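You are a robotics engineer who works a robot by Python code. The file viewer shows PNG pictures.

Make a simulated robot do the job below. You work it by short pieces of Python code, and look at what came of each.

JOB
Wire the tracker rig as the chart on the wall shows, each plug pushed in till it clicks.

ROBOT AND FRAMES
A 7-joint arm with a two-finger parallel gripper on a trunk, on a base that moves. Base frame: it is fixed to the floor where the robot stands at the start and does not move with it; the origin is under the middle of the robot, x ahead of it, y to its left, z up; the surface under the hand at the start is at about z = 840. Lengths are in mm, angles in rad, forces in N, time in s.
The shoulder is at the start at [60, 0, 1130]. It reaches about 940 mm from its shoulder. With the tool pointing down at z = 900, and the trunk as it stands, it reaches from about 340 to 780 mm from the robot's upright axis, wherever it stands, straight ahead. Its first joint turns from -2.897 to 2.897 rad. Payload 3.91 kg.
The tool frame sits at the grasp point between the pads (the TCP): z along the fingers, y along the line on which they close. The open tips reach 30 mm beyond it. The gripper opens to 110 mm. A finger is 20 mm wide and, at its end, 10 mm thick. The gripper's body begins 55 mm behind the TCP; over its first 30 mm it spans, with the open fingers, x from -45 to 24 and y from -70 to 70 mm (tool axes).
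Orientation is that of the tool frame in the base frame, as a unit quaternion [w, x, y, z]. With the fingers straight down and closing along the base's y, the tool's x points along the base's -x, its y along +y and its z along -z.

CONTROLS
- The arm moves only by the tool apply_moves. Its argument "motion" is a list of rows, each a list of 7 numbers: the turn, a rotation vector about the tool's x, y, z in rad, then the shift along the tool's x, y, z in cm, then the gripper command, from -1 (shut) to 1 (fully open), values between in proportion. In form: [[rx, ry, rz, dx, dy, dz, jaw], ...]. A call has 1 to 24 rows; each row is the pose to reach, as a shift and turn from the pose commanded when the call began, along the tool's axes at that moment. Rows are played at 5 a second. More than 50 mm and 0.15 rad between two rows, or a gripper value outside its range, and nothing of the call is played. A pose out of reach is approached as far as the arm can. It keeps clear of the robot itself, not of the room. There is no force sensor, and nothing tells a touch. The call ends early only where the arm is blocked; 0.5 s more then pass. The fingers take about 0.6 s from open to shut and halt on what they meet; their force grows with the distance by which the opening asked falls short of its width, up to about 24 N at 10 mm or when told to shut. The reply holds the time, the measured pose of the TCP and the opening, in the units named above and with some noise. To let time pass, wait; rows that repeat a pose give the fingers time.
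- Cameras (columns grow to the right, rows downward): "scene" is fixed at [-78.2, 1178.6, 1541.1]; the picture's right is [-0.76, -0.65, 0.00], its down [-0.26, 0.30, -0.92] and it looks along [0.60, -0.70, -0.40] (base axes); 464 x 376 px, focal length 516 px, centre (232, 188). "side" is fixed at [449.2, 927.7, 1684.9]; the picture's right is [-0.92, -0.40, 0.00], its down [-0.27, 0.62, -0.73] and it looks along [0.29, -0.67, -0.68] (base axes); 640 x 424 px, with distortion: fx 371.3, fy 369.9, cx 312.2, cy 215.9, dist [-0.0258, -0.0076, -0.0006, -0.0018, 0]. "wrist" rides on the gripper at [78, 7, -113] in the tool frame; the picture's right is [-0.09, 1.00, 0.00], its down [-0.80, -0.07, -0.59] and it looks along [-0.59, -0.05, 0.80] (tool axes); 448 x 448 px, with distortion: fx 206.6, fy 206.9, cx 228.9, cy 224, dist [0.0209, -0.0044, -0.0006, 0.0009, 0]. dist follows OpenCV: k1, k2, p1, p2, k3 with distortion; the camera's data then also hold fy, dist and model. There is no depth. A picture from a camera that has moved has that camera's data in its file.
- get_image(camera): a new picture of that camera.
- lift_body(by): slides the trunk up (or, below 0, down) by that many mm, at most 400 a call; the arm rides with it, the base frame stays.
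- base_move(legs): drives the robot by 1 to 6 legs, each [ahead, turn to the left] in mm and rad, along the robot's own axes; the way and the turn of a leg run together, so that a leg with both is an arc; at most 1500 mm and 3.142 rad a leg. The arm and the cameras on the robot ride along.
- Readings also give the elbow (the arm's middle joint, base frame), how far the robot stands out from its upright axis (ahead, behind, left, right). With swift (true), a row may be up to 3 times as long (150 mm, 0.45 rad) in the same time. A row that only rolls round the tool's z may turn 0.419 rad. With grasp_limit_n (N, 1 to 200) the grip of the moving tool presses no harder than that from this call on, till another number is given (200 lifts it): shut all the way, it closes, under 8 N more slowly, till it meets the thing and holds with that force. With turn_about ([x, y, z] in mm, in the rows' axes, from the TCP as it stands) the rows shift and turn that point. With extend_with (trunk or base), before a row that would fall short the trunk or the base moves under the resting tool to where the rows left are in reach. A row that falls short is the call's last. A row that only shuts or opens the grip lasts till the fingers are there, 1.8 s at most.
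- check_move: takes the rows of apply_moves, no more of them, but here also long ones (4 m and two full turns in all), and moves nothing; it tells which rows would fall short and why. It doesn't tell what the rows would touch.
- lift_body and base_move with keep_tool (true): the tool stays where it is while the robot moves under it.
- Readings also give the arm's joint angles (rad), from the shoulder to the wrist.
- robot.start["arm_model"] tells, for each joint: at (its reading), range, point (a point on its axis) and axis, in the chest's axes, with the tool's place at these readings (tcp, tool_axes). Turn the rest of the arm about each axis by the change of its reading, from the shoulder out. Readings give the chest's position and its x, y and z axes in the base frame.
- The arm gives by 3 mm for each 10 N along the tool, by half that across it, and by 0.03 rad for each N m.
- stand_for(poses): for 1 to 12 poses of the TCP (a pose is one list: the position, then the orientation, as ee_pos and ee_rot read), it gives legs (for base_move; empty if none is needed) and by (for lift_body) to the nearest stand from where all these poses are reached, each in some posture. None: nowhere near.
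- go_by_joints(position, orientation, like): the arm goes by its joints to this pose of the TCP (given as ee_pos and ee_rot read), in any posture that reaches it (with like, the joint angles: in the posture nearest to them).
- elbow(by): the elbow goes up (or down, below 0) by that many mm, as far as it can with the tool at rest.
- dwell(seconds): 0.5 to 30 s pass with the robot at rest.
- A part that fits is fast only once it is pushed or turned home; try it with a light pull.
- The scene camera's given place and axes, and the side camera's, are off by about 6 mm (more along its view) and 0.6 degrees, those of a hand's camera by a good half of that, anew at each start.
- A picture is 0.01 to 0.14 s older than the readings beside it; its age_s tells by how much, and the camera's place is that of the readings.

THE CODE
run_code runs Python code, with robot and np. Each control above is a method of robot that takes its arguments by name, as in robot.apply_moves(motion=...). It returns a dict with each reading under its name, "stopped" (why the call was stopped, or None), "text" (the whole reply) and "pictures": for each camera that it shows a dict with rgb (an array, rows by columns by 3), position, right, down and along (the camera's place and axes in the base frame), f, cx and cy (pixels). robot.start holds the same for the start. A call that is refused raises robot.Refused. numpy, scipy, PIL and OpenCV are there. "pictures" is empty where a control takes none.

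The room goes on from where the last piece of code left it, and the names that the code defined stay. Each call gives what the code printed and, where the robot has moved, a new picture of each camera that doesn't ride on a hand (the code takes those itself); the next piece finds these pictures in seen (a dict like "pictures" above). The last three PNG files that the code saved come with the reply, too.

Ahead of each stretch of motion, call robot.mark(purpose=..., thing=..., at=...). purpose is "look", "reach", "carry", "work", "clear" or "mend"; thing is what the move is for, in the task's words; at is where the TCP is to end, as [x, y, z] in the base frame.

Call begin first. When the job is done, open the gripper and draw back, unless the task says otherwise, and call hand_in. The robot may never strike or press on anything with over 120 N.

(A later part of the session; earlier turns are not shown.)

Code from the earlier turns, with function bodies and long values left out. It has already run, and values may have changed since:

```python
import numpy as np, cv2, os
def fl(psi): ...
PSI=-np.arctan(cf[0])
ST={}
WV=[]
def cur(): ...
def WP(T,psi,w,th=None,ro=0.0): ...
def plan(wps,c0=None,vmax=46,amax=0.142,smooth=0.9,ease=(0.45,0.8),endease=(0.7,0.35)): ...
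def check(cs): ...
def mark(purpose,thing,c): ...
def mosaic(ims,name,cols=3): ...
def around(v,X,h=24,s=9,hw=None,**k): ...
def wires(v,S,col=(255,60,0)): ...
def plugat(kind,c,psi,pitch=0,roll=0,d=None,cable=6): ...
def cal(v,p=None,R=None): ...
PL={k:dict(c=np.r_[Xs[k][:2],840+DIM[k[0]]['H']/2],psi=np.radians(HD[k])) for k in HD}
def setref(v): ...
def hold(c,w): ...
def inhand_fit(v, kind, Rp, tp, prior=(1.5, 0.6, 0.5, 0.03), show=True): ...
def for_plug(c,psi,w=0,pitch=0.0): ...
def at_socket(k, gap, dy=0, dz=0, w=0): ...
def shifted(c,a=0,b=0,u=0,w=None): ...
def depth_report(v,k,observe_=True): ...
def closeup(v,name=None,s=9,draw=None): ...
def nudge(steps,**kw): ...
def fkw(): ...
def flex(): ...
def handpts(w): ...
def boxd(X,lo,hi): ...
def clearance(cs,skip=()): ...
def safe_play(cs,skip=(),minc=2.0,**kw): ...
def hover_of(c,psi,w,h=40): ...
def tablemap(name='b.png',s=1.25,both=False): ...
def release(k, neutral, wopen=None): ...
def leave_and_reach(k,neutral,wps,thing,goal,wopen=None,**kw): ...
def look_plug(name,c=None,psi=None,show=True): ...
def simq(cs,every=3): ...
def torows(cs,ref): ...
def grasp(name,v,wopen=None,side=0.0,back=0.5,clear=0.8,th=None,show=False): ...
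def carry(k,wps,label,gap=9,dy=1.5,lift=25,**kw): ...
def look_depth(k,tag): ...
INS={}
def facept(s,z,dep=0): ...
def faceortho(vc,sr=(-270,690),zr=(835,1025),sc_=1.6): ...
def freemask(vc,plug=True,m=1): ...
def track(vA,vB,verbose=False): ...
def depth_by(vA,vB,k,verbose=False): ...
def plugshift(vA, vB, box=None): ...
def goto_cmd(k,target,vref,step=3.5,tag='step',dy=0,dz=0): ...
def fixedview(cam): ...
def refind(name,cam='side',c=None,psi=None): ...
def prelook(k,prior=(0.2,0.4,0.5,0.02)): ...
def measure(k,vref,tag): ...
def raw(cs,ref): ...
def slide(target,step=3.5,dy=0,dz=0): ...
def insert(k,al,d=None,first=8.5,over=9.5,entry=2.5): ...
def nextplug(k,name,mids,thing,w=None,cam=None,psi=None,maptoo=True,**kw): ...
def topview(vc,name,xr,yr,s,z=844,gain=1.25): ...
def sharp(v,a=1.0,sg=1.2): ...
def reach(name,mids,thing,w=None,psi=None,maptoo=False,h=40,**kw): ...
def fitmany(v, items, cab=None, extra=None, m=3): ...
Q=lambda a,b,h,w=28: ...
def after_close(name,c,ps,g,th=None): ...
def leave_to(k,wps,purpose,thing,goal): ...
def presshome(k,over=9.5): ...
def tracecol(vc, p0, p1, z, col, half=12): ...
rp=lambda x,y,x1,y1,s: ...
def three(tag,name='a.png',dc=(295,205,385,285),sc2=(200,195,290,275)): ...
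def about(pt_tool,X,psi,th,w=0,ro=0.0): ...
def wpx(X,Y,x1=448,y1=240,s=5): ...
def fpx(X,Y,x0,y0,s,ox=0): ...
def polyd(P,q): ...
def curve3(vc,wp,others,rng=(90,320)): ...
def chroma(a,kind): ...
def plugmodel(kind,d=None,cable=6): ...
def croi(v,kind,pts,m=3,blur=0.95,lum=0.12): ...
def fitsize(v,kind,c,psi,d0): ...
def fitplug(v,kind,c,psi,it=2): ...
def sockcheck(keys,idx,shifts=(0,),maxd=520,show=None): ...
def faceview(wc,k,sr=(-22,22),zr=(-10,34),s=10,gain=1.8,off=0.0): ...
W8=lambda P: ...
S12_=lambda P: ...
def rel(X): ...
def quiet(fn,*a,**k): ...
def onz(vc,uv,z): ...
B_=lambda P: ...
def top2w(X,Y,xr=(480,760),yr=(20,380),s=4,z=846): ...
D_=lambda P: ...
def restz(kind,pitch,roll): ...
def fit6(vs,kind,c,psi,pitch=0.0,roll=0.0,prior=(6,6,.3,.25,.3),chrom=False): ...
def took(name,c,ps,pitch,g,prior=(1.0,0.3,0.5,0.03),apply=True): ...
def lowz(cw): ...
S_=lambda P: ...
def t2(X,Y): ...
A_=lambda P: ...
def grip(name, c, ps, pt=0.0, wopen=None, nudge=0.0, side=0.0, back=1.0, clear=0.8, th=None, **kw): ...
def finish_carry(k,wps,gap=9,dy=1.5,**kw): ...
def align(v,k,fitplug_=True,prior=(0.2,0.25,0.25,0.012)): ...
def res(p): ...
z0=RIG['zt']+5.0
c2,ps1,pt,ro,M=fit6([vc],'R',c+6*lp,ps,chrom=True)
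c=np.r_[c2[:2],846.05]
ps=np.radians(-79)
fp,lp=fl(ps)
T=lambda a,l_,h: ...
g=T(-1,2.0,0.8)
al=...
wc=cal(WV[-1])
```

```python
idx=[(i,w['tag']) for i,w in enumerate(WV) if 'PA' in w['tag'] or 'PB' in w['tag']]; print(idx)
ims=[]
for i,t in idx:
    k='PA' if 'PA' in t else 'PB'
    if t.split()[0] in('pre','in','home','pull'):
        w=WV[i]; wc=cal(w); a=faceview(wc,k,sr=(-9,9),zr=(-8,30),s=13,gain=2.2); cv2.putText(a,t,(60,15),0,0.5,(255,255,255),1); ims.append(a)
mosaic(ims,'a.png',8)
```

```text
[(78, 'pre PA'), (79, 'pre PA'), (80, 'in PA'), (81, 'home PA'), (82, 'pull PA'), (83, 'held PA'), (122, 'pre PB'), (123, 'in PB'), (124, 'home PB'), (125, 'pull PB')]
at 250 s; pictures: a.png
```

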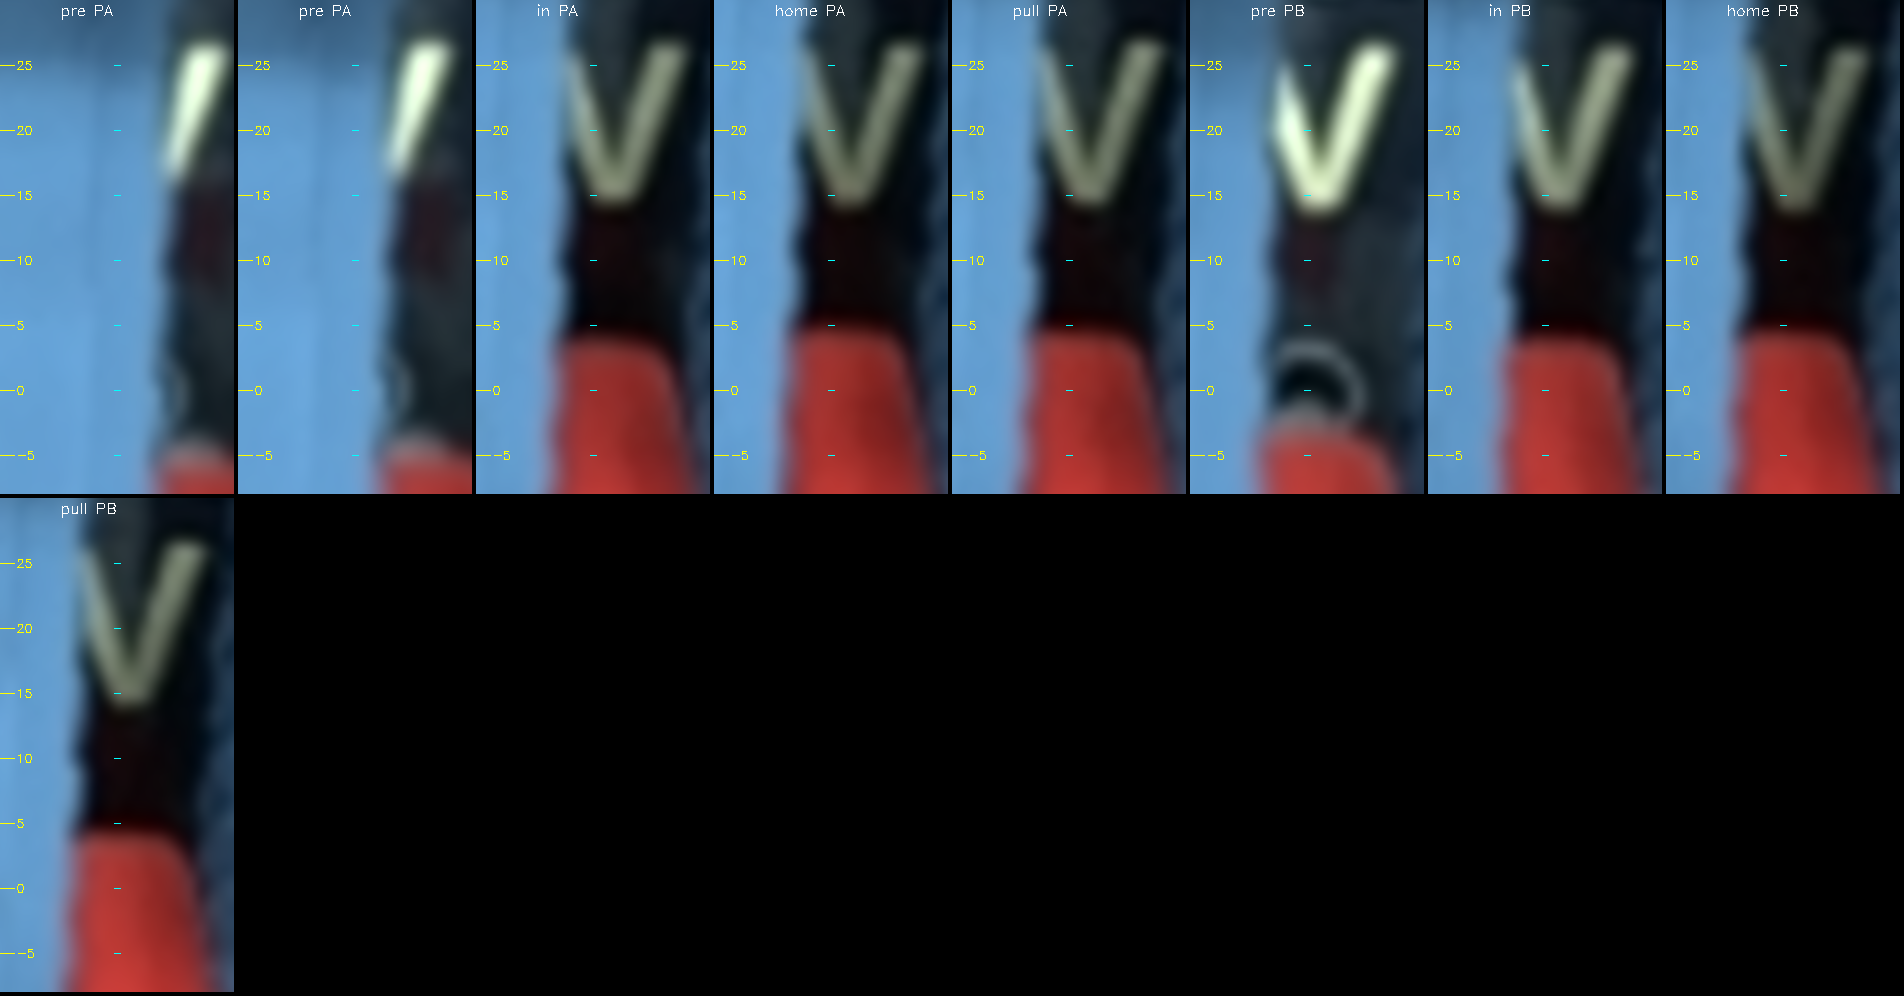

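```python
def edgez(w,k,ch=0):
    wc=cal(w); s=20; a=faceview(wc,k,sr=(-9,9),zr=(-8,30),s=s,gain=1.0).astype(float); zz=30-np.arange(a.shape[0])/s
    col=a[:,int(10.0*s):int(12*s)].mean(1)
    r=col[:,ch]; lo=np.median(r[(zz>7.5)&(zz<11)]); hi=np.median(r[(zz>0.5)&(zz<2)]); m=(zz>1)&(zz<8); ze=np.interp((lo+hi)/2,np.maximum.accumulate(r[m]),zz[m])
    g_=a[:,int(9.6*s):int(17*s),1]; m=(zz>11)&(zz<29); G=np.clip(g_[m]-np.percentile(g_[m],50)-15,0,None); G=G/ G.max(); 
    prof=g_[:,:int(3*s)].max(1); m=(zz>11)&(zz<16.5); zv=np.interp((prof[m].max()+prof[m].min())/2,np.maximum.accumulate(prof[m][::-1]),zz[m][::-1])
    return round(ze,2),round(zv,2),round(ze-zv,2)
for i in (80,81,82,83,123,124,125): print(WV[i]['tag'],edgez(WV[i],'PA' if i<100 else 'PB') if 'fit' in WV[i] else None)
print(INS['neutral'])
```

```text
in PA (np.float64(3.66), np.float64(14.6), np.float64(-10.94))
home PA (np.float64(4.55), np.float64(14.36), np.float64(-9.81))
pull PA (np.float64(4.33), np.float64(14.41), np.float64(-10.08))
held PA (np.float64(4.34), np.float64(14.41), np.float64(-10.07))
in PB (np.float64(3.86), np.float64(14.15), np.float64(-10.29))
home PB (np.float64(4.31), np.float64(13.92), np.float64(-9.62))
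pull PB (np.float64(4.11), np.float64(14.19), np.float64(-10.07))
2.049980910424101
at 250 s; pictures: none, as the robot has not moved
```

```python
c,ps=refind('W3b','side',c=np.array([436,112,845.]),psi=np.radians(-135))
vv=fixedview('side'); mosaic([around(vv,c,22,14,gain=1.2,draw=wires(vv,plugat('W',c,ps)))],'a.png',1)
w=30; h=hover_of(c,ps,w); first,ref,n,up_=release('PB',INS['neutral'])
out=plan([up_]+[WP([760,25,925],np.radians(-15),w,th=np.radians(27)),WP([610,75,945],np.radians(-65),w,th=np.radians(22)),WP([480,125,920],np.radians(-120),w,th=np.radians(26)),h],c0=n,ease=(0.3,0.6)); print(len(out),clearance(out,('PB',)),check(out))
```

```text
W3b by side [435.1 121.  845.5] psi -130.4 e 4.7 moved [-0.9  9.   0. ]
19 {'rig': (12.8, 0)} every row is in reach
at 250 s; pictures: scene, side, a.png
```

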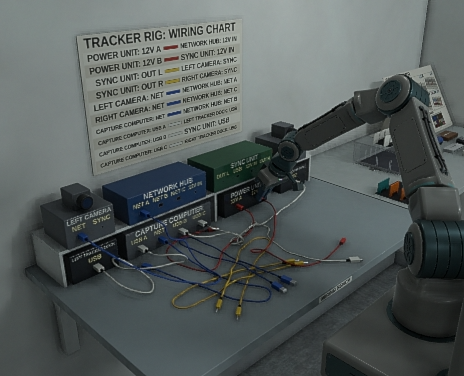

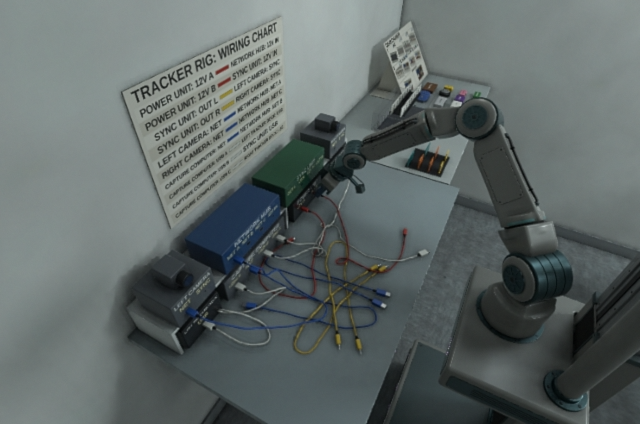

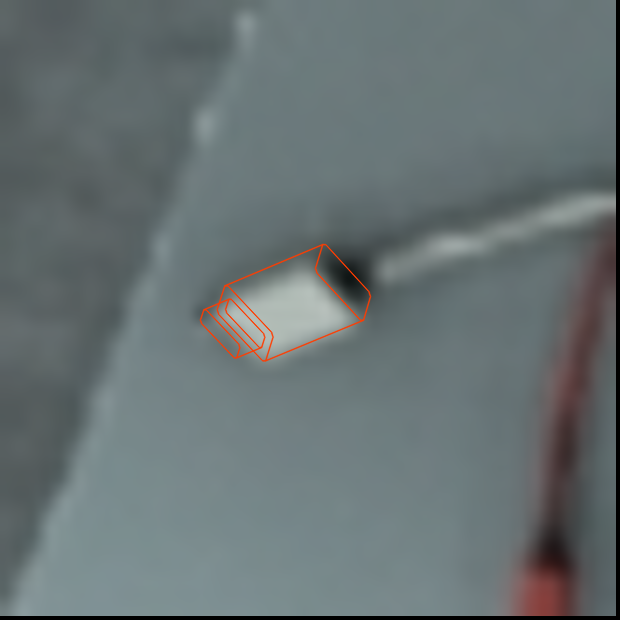

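```python
v=nextplug('PB','W3b',[(760,25,925,-15,27),(610,75,945,-65,22),(480,125,920,-120,26)],'white cable plug for SYNC UNIT USB',w=30,maptoo=False)
vc=cal(v); c,ps,pt,ro,M=fit6([vc],'W',PL['W3b']['c'],PL['W3b']['psi'])
mosaic([around(vc,c,30,10,gain=1.0,draw=wires(vc,M))],'b.png',1)
```

```text
clearance {'rig': (12.8, 0)} then {}
t 250.4 tip [824.5  14.8 868.4] psi -4.7 th 31.7 roll -0.1 w 25.3 q [ 0.84  0.89  0.75  1.6  -0.93  0.41  0.34] stop: None
  rows 2 err [1.  1.  0.2] [ 0.0013  0.0044 -0.0018]
t 254.8 tip [441.3 128.8 885.7] psi -130.0 th 30.1 roll -0.1 w 28.8 q [ 0.35  0.29  0.35  2.4  -0.67  0.92  2.73] stop: None
  rows 19 err [-0.3  0.2 -1.1] [ 0.0058  0.0024 -0.0018]
W3b [434.1 116.7 845.5] psi -131.7 e 10.2 moved [-1.  -4.2  0. ] socket obs 0
[434.1 116.7 845.5] psi/pitch/roll [-131.7    0.     0. ] e 10.3 [0.11 0.1  0.   0.01 0.01]
at 255 s; pictures: scene, side, a.png, b.png
```

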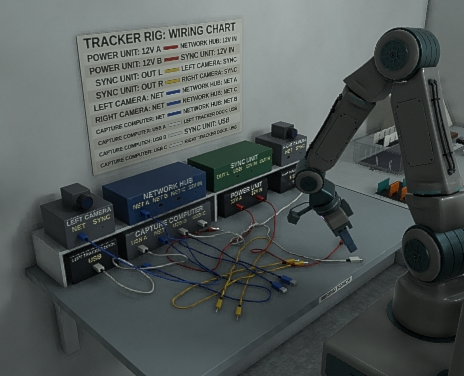

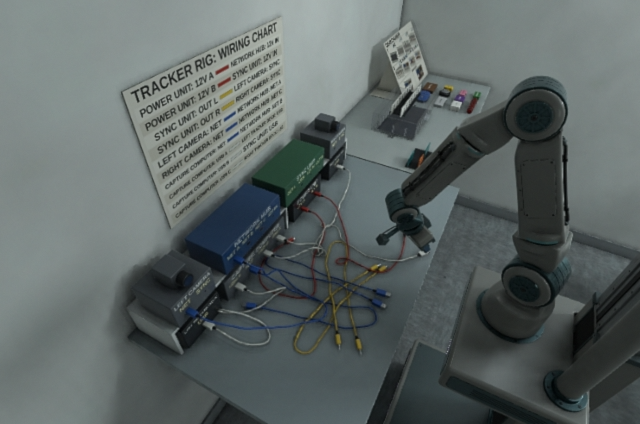

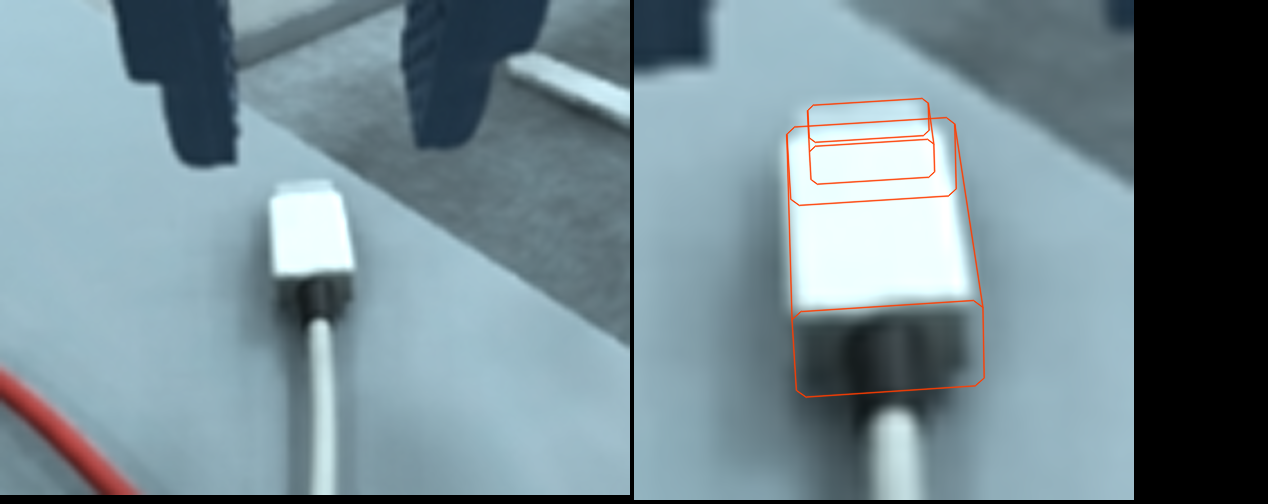

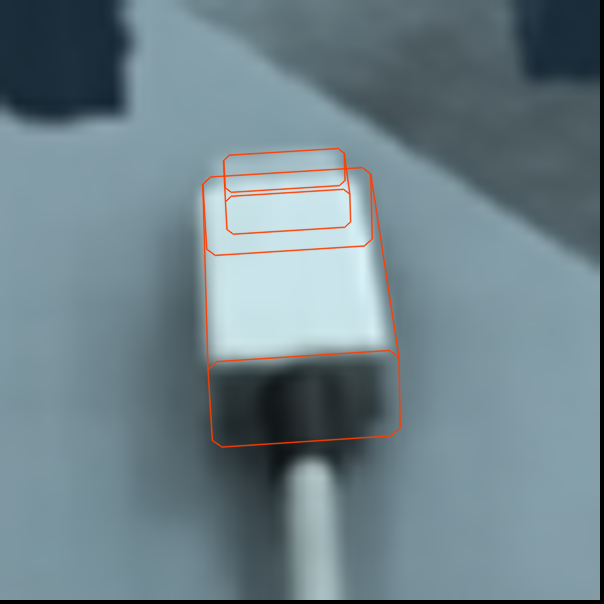

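```python
v=grip('W3b',c,ps,0.0,wopen=28,side=0.3)
```

```text
clearance {'table_f': (0.8, 5)}
t 256.5 tip [434.7 118.4 845.2] psi -132.1 th 29.7 roll 0.0 w 15.1 q [ 0.34  0.4   0.29  2.42 -0.77  0.82  2.84] stop: None
  rows 6 err [-0.3  1.1 -1.4] [-0.0067 -0.0054  0.0002]
 tp [-0.27  0.   30.97] tilt to plug 29.7
 in hand d(along,across,up,pitch) [-0.139 -0.073 -0.121 -0.001] sd [0.522 0.081 0.315 0.011] e 12.3
at 257 s; pictures: scene, side, a.png
```

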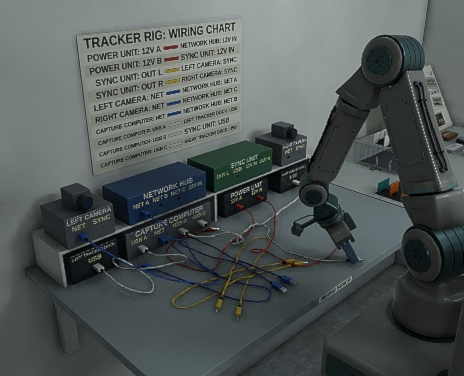

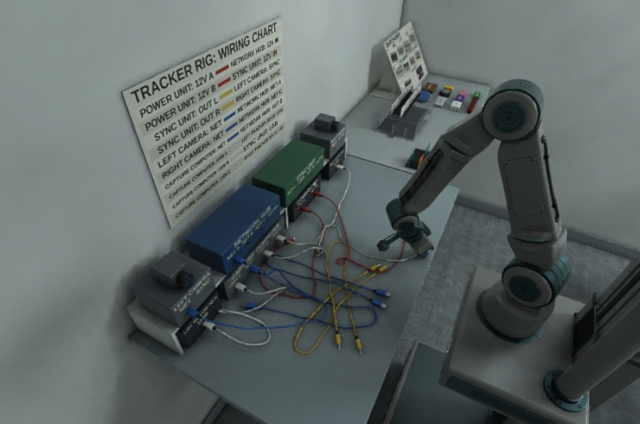

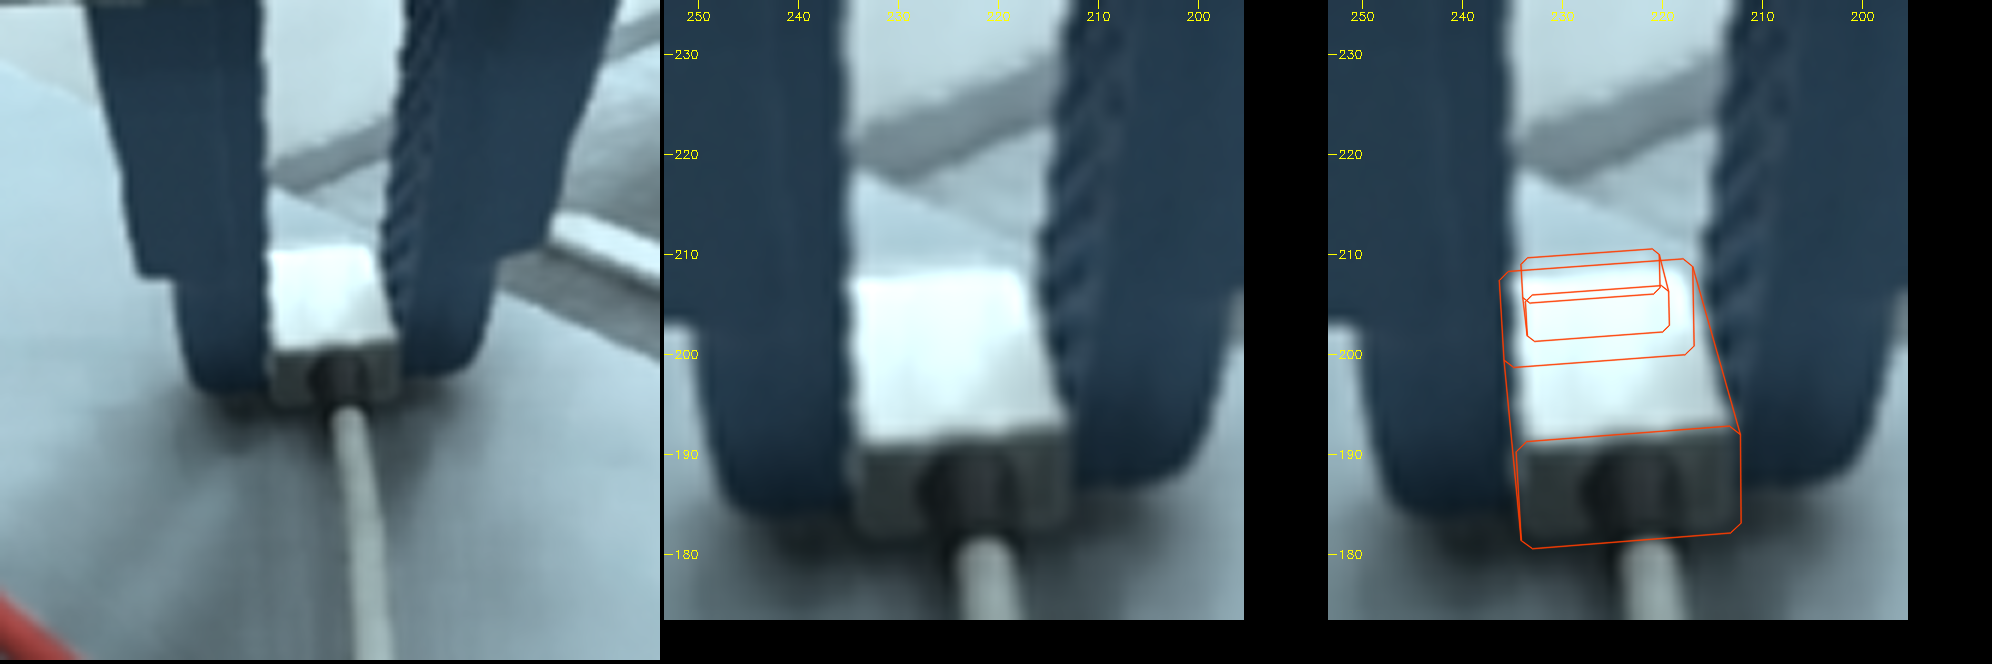

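```python
al=carry('SU',[WP([480,105,900],np.radians(-110),0),WP([585,80,950],np.radians(-62),0),WP([700,85,975],np.radians(-18),0)],'white cable plug to SYNC UNIT USB',lift=20)
tablemap('b.png',s=1.3)
```

```text
clearance {'rig': (19.8, 18), 'table_f': (13.8, 0)}
t 260.8 tip [816.7 104.9 963.3] psi -4.4 th 29.8 roll -0.5 w 15.0 q [ 0.74  0.66  0.8   1.67 -0.75  0.55  0.37] stop: None
  rows 19 err [ 1.1  3.6 -0.9] [ 0.0062  0.0016 -0.0085]
pre SU | H12 1.3/0.1, S12 0.5/0.1, SL 0.6/0.2, SR 0.7/0.2
 localized [ 0.4  -0.49  0.16] [ 0.7 -0.1  0.1] rms 0.11
 plug px since grip (array([ 2.  , -3.22]), 0.89) | socket d(y,z) [0.02 0.08] e 3.6 px 126
 socket-tip (ahead,left,up): map [ 8.6  -4.61 -0.24] picture [ 8.6  -4.59 -0.16]
 elbow [378.8, 90.4, 1315.0]
at 261 s; pictures: scene, side, a.png, b.png
```

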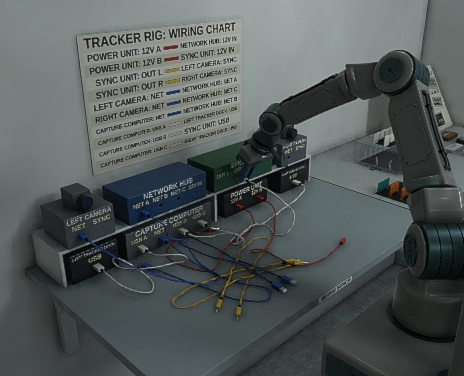

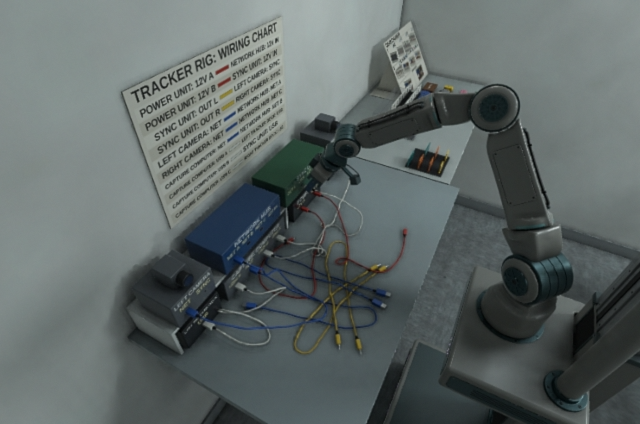

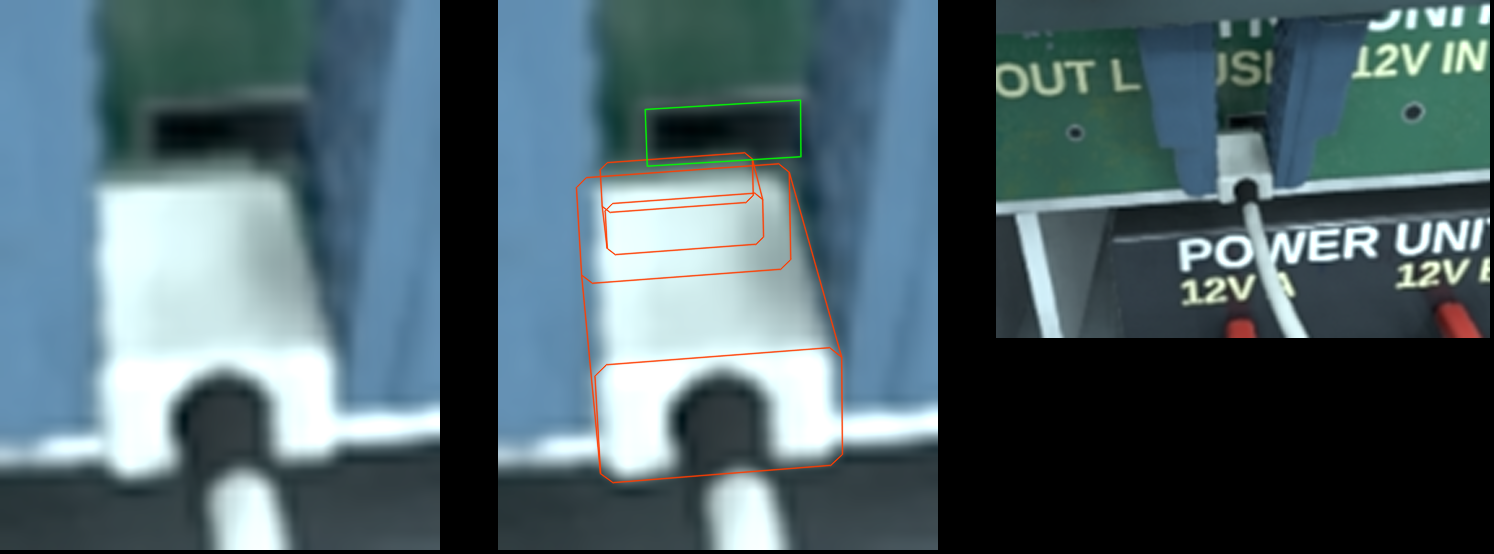

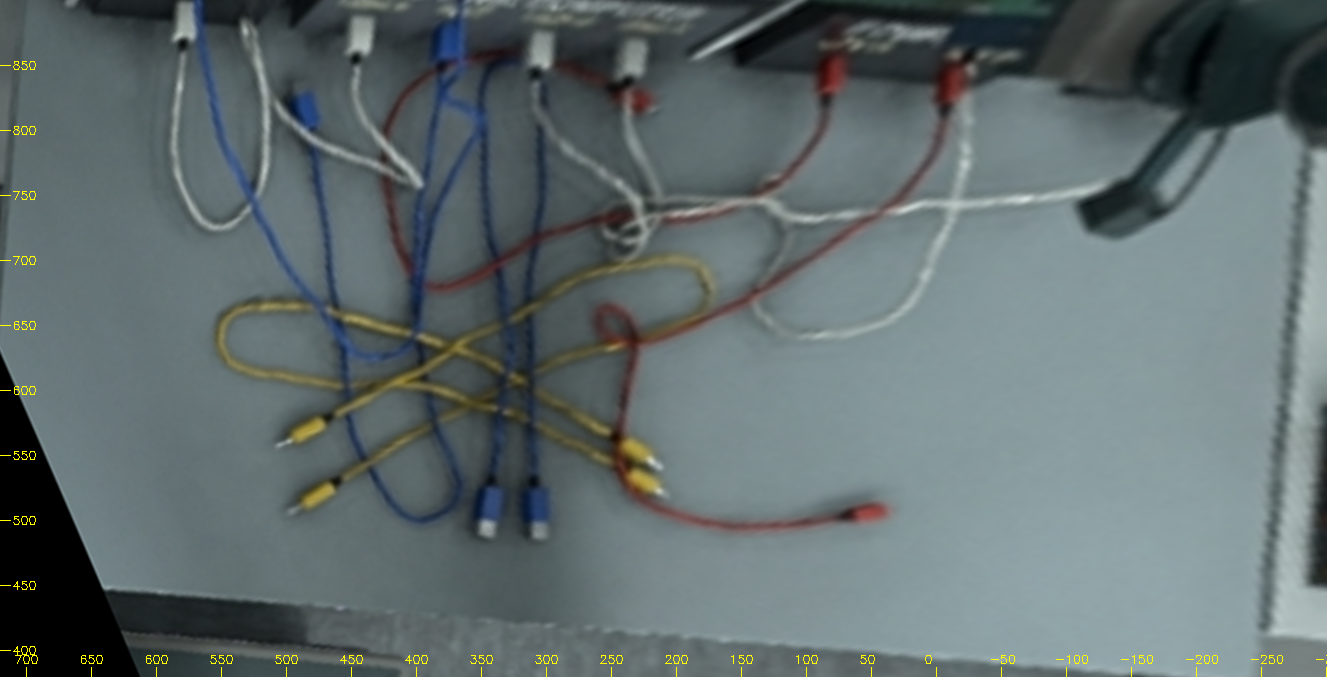

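```python
al=prelook('SU'); print(np.round(cur()-ST['cmd'],3))
```

```text
pre SU | H12 1.3/0.1, S12 0.5/0.1, SL 0.6/0.2, SR 0.7/0.2
 localized [ 0.4  -0.49  0.16] [ 0.8 -0.1  0.1] rms 0.11
 plug px since grip (array([ 2.03, -3.23]), 0.89) | socket d(y,z) [0.02 0.07] e 3.5 px 126
 socket-tip (ahead,left,up): map [ 8.6  -4.61 -0.24] picture [ 8.6  -4.59 -0.16]
 elbow [378.8, 90.4, 1315.0]
[ 1.139e+00  3.579e+00 -8.510e-01  6.000e-03  2.000e-03 -9.000e-03
  0.000e+00]
at 261 s; pictures: a.png
```

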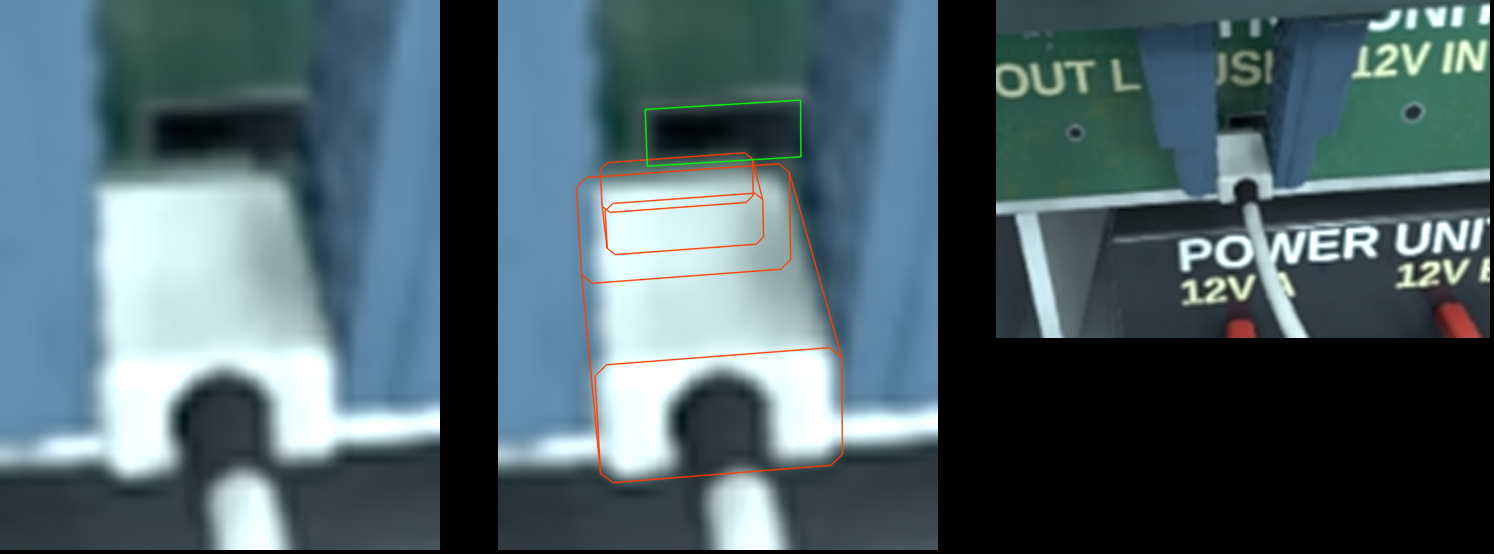

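```python
ok=insert('SU',al,d=(8.6,-4.6,-0.15))
print(edgez(WV[-1],'SU')); mosaic([faceview(cal(WV[i]),'SU',sr=(-12,12),zr=(-8,30),s=12,gain=1.3) for i in (-3,-2,-1)],'b.png',3)
```

```text
correction [ 8.6  -4.6  -0.15]
 in cmd 8.5 depth 4.90 (of 6.8) lag 3.6 left -0.44 up 0.35 | read [-3.5 -1.2  0.3] [-0. -9.  5.] plug px [ 0.05 -0.37] 0.13 w 15.0 
 home cmd 15.8 depth 5.41 (of 6.8) lag 10.4 left -0.41 up 0.33 | read [-11.7   0.5  -0.6] [ -2. -24.   7.] plug px [ 0.1  -0.45] 0.15 w 15.0 
 pull cmd 3.5 depth 5.51 (of 6.8) lag -2.0 left -0.37 up 0.36 | read [ 1.5 -1.3  1.8] [-3.  1.  4.] plug px [-0.02 -0.53] 0.15 w 15.0 
 OK
(np.float64(3.85), np.float64(14.44), np.float64(-10.58))
at 264 s; pictures: scene, side, a.png, b.png
```

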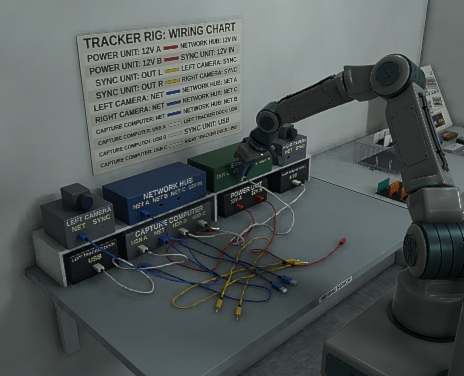

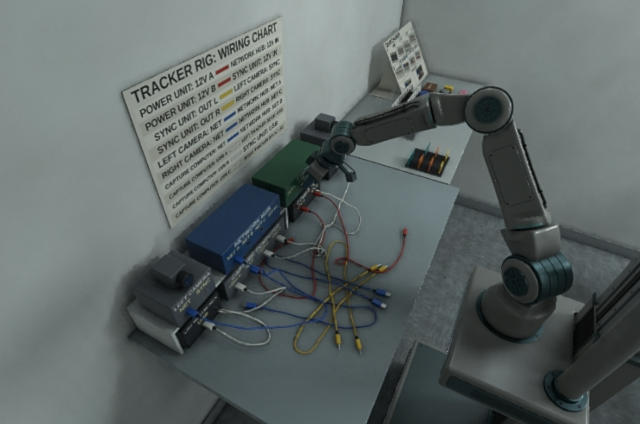

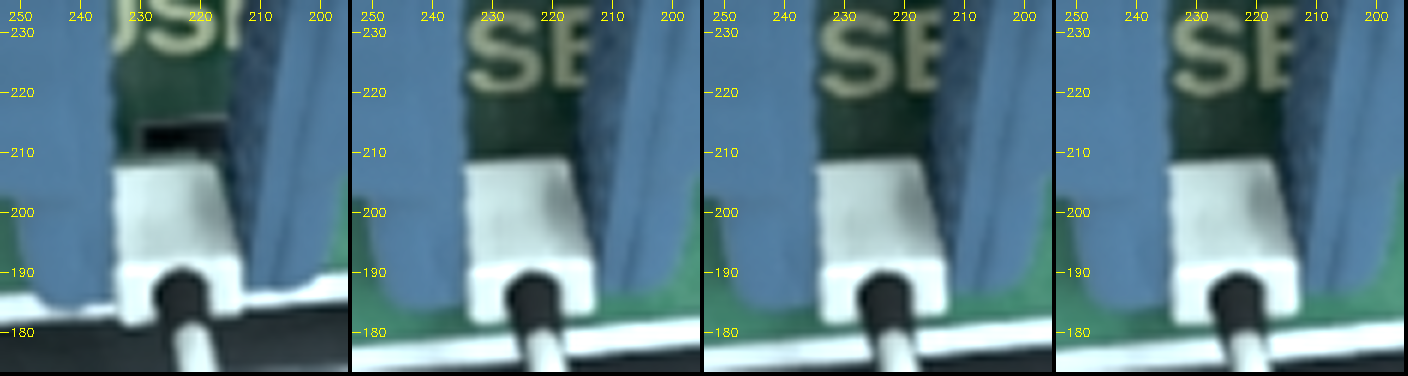

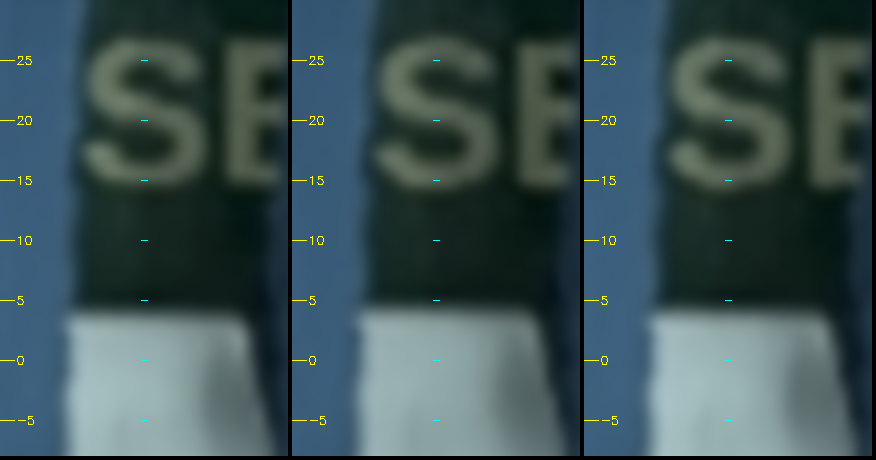

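```python
for i,w in enumerate(WV):
    t=w['tag'].split()
    if len(t)==2 and t[0] in('in','home','pull','held') and t[1] in('CA','CB','CC','RD','LD','SU') and 'fit' in w: print(i,w['tag'],[float(x) for x in edgez(w,t[1])])
```

```text
15 in LD [1.83, 14.32, -12.5]
16 in LD [3.64, 14.46, -10.82]
17 home LD [3.97, 14.58, -10.61]
18 pull LD [3.57, 14.34, -10.77]
28 home LD [4.0, 14.55, -10.55]
33 in CA [3.09, 14.95, -11.86]
34 home CA [4.29, 15.1, -10.81]
35 pull CA [4.2, 14.9, -10.7]
47 in CB [3.23, 15.02, -11.79]
48 home CB [4.22, 15.15, -10.93]
49 pull CB [4.01, 15.0, -10.99]
95 in CC [3.05, 14.68, -11.62]
96 home CC [3.65, 14.58, -10.92]
97 pull CC [3.57, 14.6, -11.03]
108 in RD [3.7, 14.62, -10.93]
109 home RD [4.29, 14.66, -10.37]
110 pull RD [4.18, 14.62, -10.45]
130 in SU [3.68, 14.68, -10.99]
131 home SU [4.01, 14.32, -10.31]
132 pull SU [3.85, 14.44, -10.58]
at 264 s; pictures: none, as the robot has not moved
```

```python
PL['R2b']=dict(c=np.array([505.,55,846]),psi=np.radians(-82))
c,ps=refind('R2b','side')
v=nextplug('SU','R2b',[(765,85,1005,-14,27),(640,70,980,-48,24),(535,68,920,-76,28)],'red cable plug for SYNC UNIT 12V IN',w=24,maptoo=False)
vc=cal(v); c,ps,pt,ro,M=fit6([vc],'R',PL['R2b']['c'],PL['R2b']['psi'],chrom=True)
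mosaic([around(vc,c,30,10,gain=1.0,draw=wires(vc,M))],'b.png',1)
```

```text
R2b by side [504.   61.9 846.1] psi -81.2 e 3.6 moved [-1.   6.9  0. ]
 clearance {'rig': (13.9, 0)} then {}
t 264.5 tip [830.9  97.3 963.9] psi -4.9 th 29.8 roll 0.2 w 30.0 q [ 0.73  0.7   0.8   1.6  -0.73  0.58  0.35] stop: None
  rows 2 err [ 0.7 -1.3 -0.3] [-0.0028  0.0011  0.0042]
t 267.5 tip [502.8  72.6 887. ] psi -81.2 th 29.7 roll -0.1 w 23.4 q [ 0.47  0.24  0.35  2.48 -1.23  0.6   2.3 ] stop: None
  rows 13 err [0.3 0.8 0.1] [-0.001  -0.0046 -0.0026]
R2b [505.2  54.  846.1] psi -79.8 e 4.9 moved [ 1.1 -7.9  0. ] socket obs 0
[505.2  54.2 846.6] psi/pitch/roll [-79.5   1.6   4.1] e 4.0 [0.13 0.25 0.01 0.01 0.05]
at 268 s; pictures: scene, side, a.png, b.png
```

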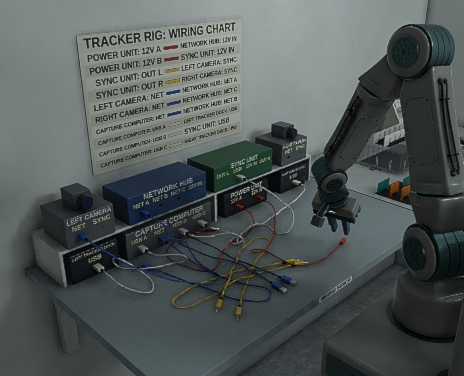

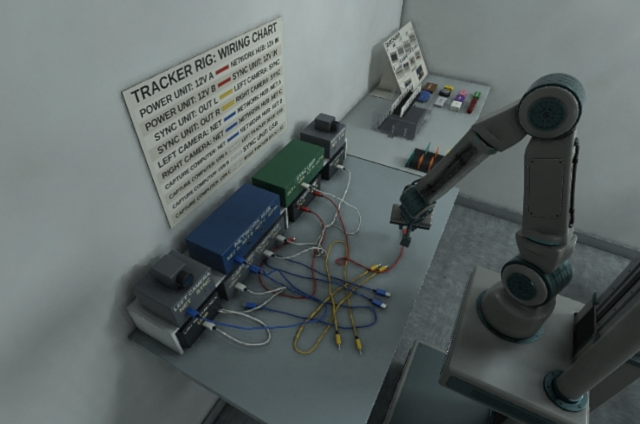

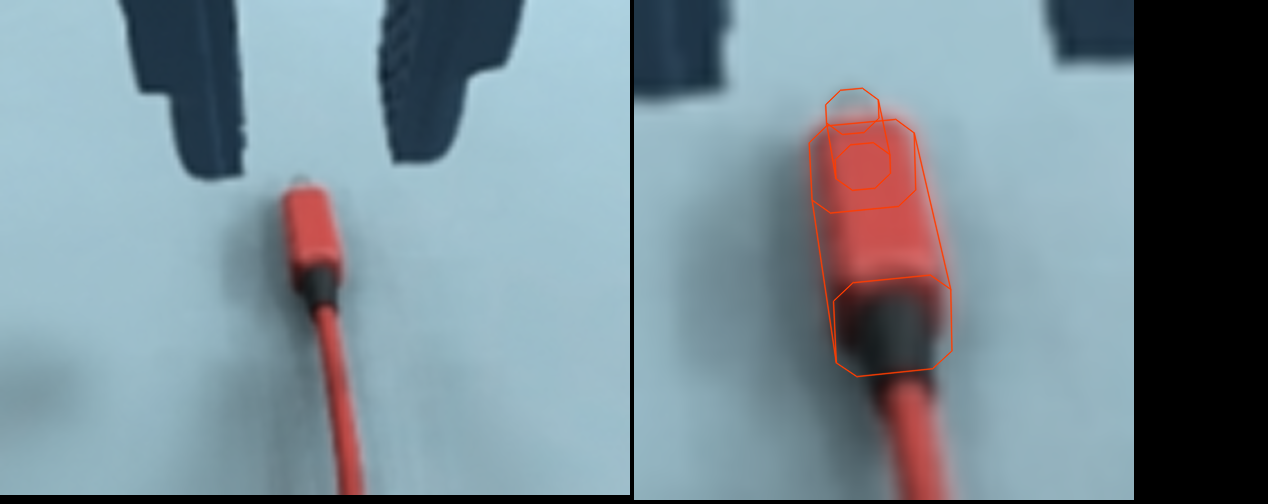

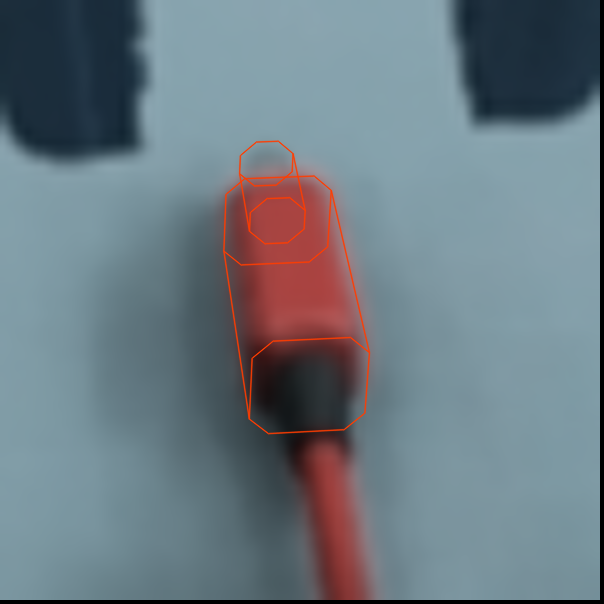

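```python
v=grip('R2b',np.r_[c[:2],846.05],np.radians(-80),0.0,wopen=23,back=0.5)
```

```text
clearance {'table_f': (0.8, 5)}
t 269.2 tip [504.   55.3 846.6] psi -80.1 th 30.0 roll 0.1 w 10.1 q [ 0.49  0.37  0.31  2.48 -1.51  0.58  2.53] stop: None
  rows 6 err [-1.1  0.6  0. ] [-0.0024  0.0006  0.0022]
 tp [ 0.39  0.   30.47] tilt to plug 30.1
 in hand d(along,across,up,pitch) [-0.346 -0.1   -0.189 -0.037] sd [0.606 0.113 0.347 0.01 ] e 10.3
at 269 s; pictures: scene, side, a.png
```

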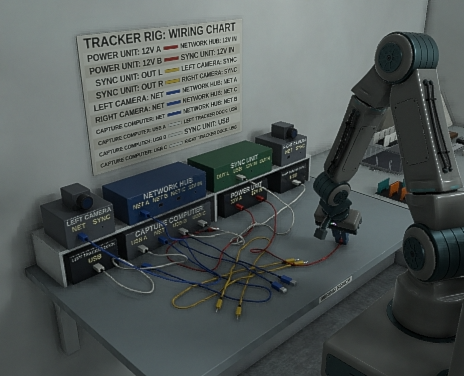

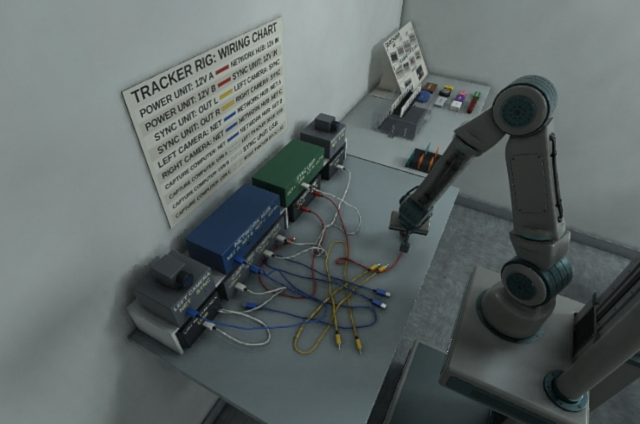

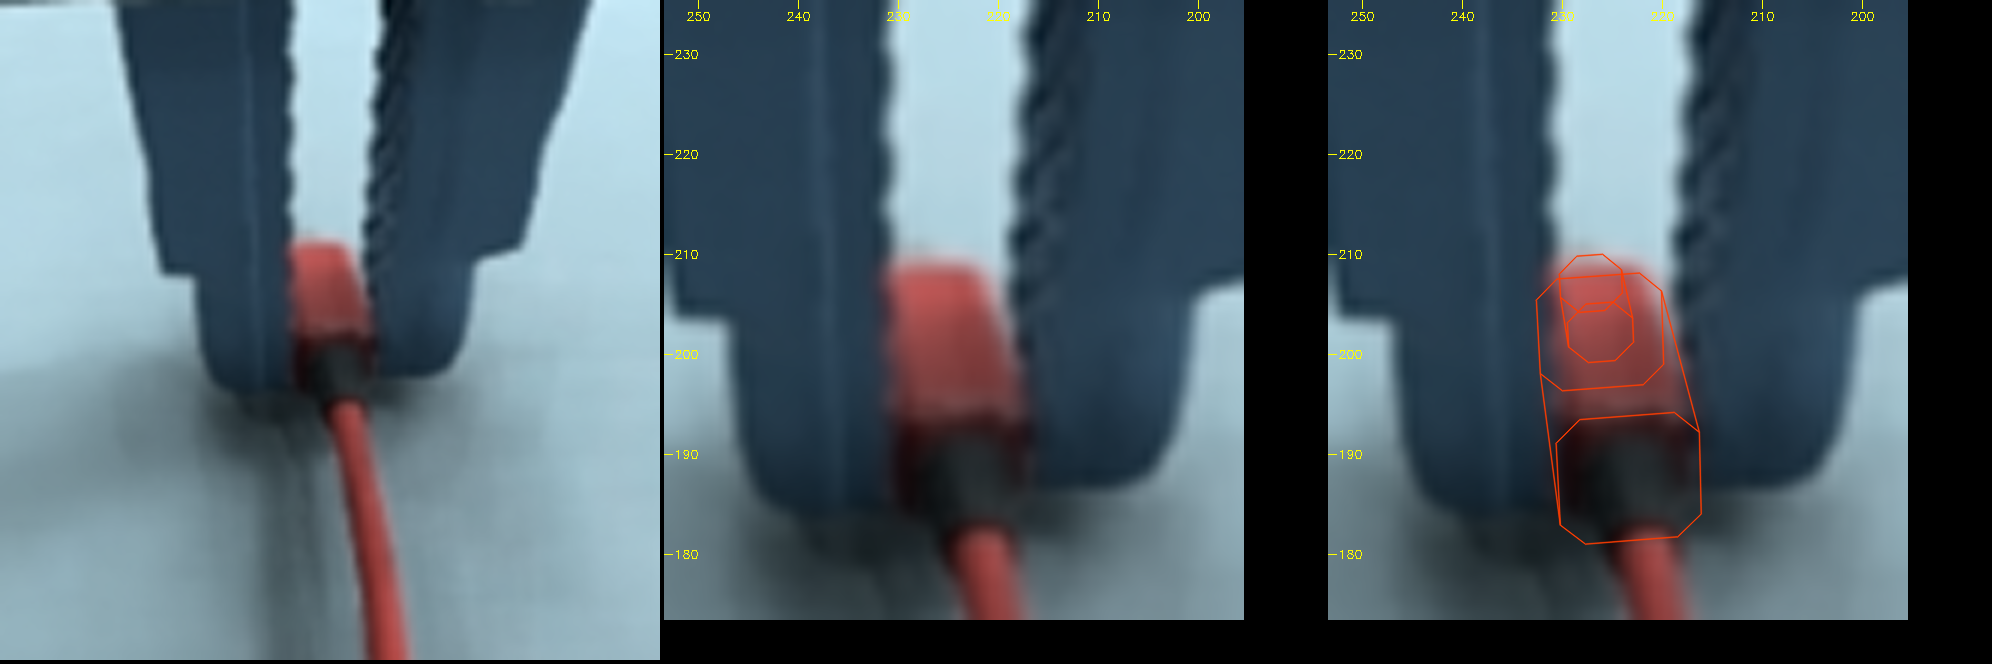

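```python
al=carry('S12',[WP([525,40,935],np.radians(-70),0),WP([620,0,990],np.radians(-40),0),WP([735,25,982],np.radians(-12),0)],'red cable plug to SYNC UNIT 12V IN',lift=30)
tablemap('b.png',s=1.3)
```

```text
clearance {'table_f': (16.0, 0)}
t 272.3 tip [811.   44.1 963.7] psi -4.8 th 32.3 roll 0.2 w 10.1 q [ 0.84  0.67  0.78  1.64 -0.64  0.49  0.18] stop: None
  rows 13 err [ 0.8  2.5 -0.4] [-0.0014  0.0008  0.0036]
pre S12 | RCnet 0.5/0.1, SL 1.1/0.2, SR 0.3/0.1
 localized [ 0.14 -0.55 -0.19] [0.4 0.  0.3] rms 0.13
 plug px since grip (array([-0.6 , -1.94]), 1.27) | socket d(y,z) [-0.22 -0.  ] e 5.4 px 75
 socket-tip (ahead,left,up): map [ 8.14 -2.69  0.25] picture [ 8.14 -2.92  0.25]
 elbow [366.7, 64.8, 1310.4]
at 272 s; pictures: scene, side, a.png, b.png
```

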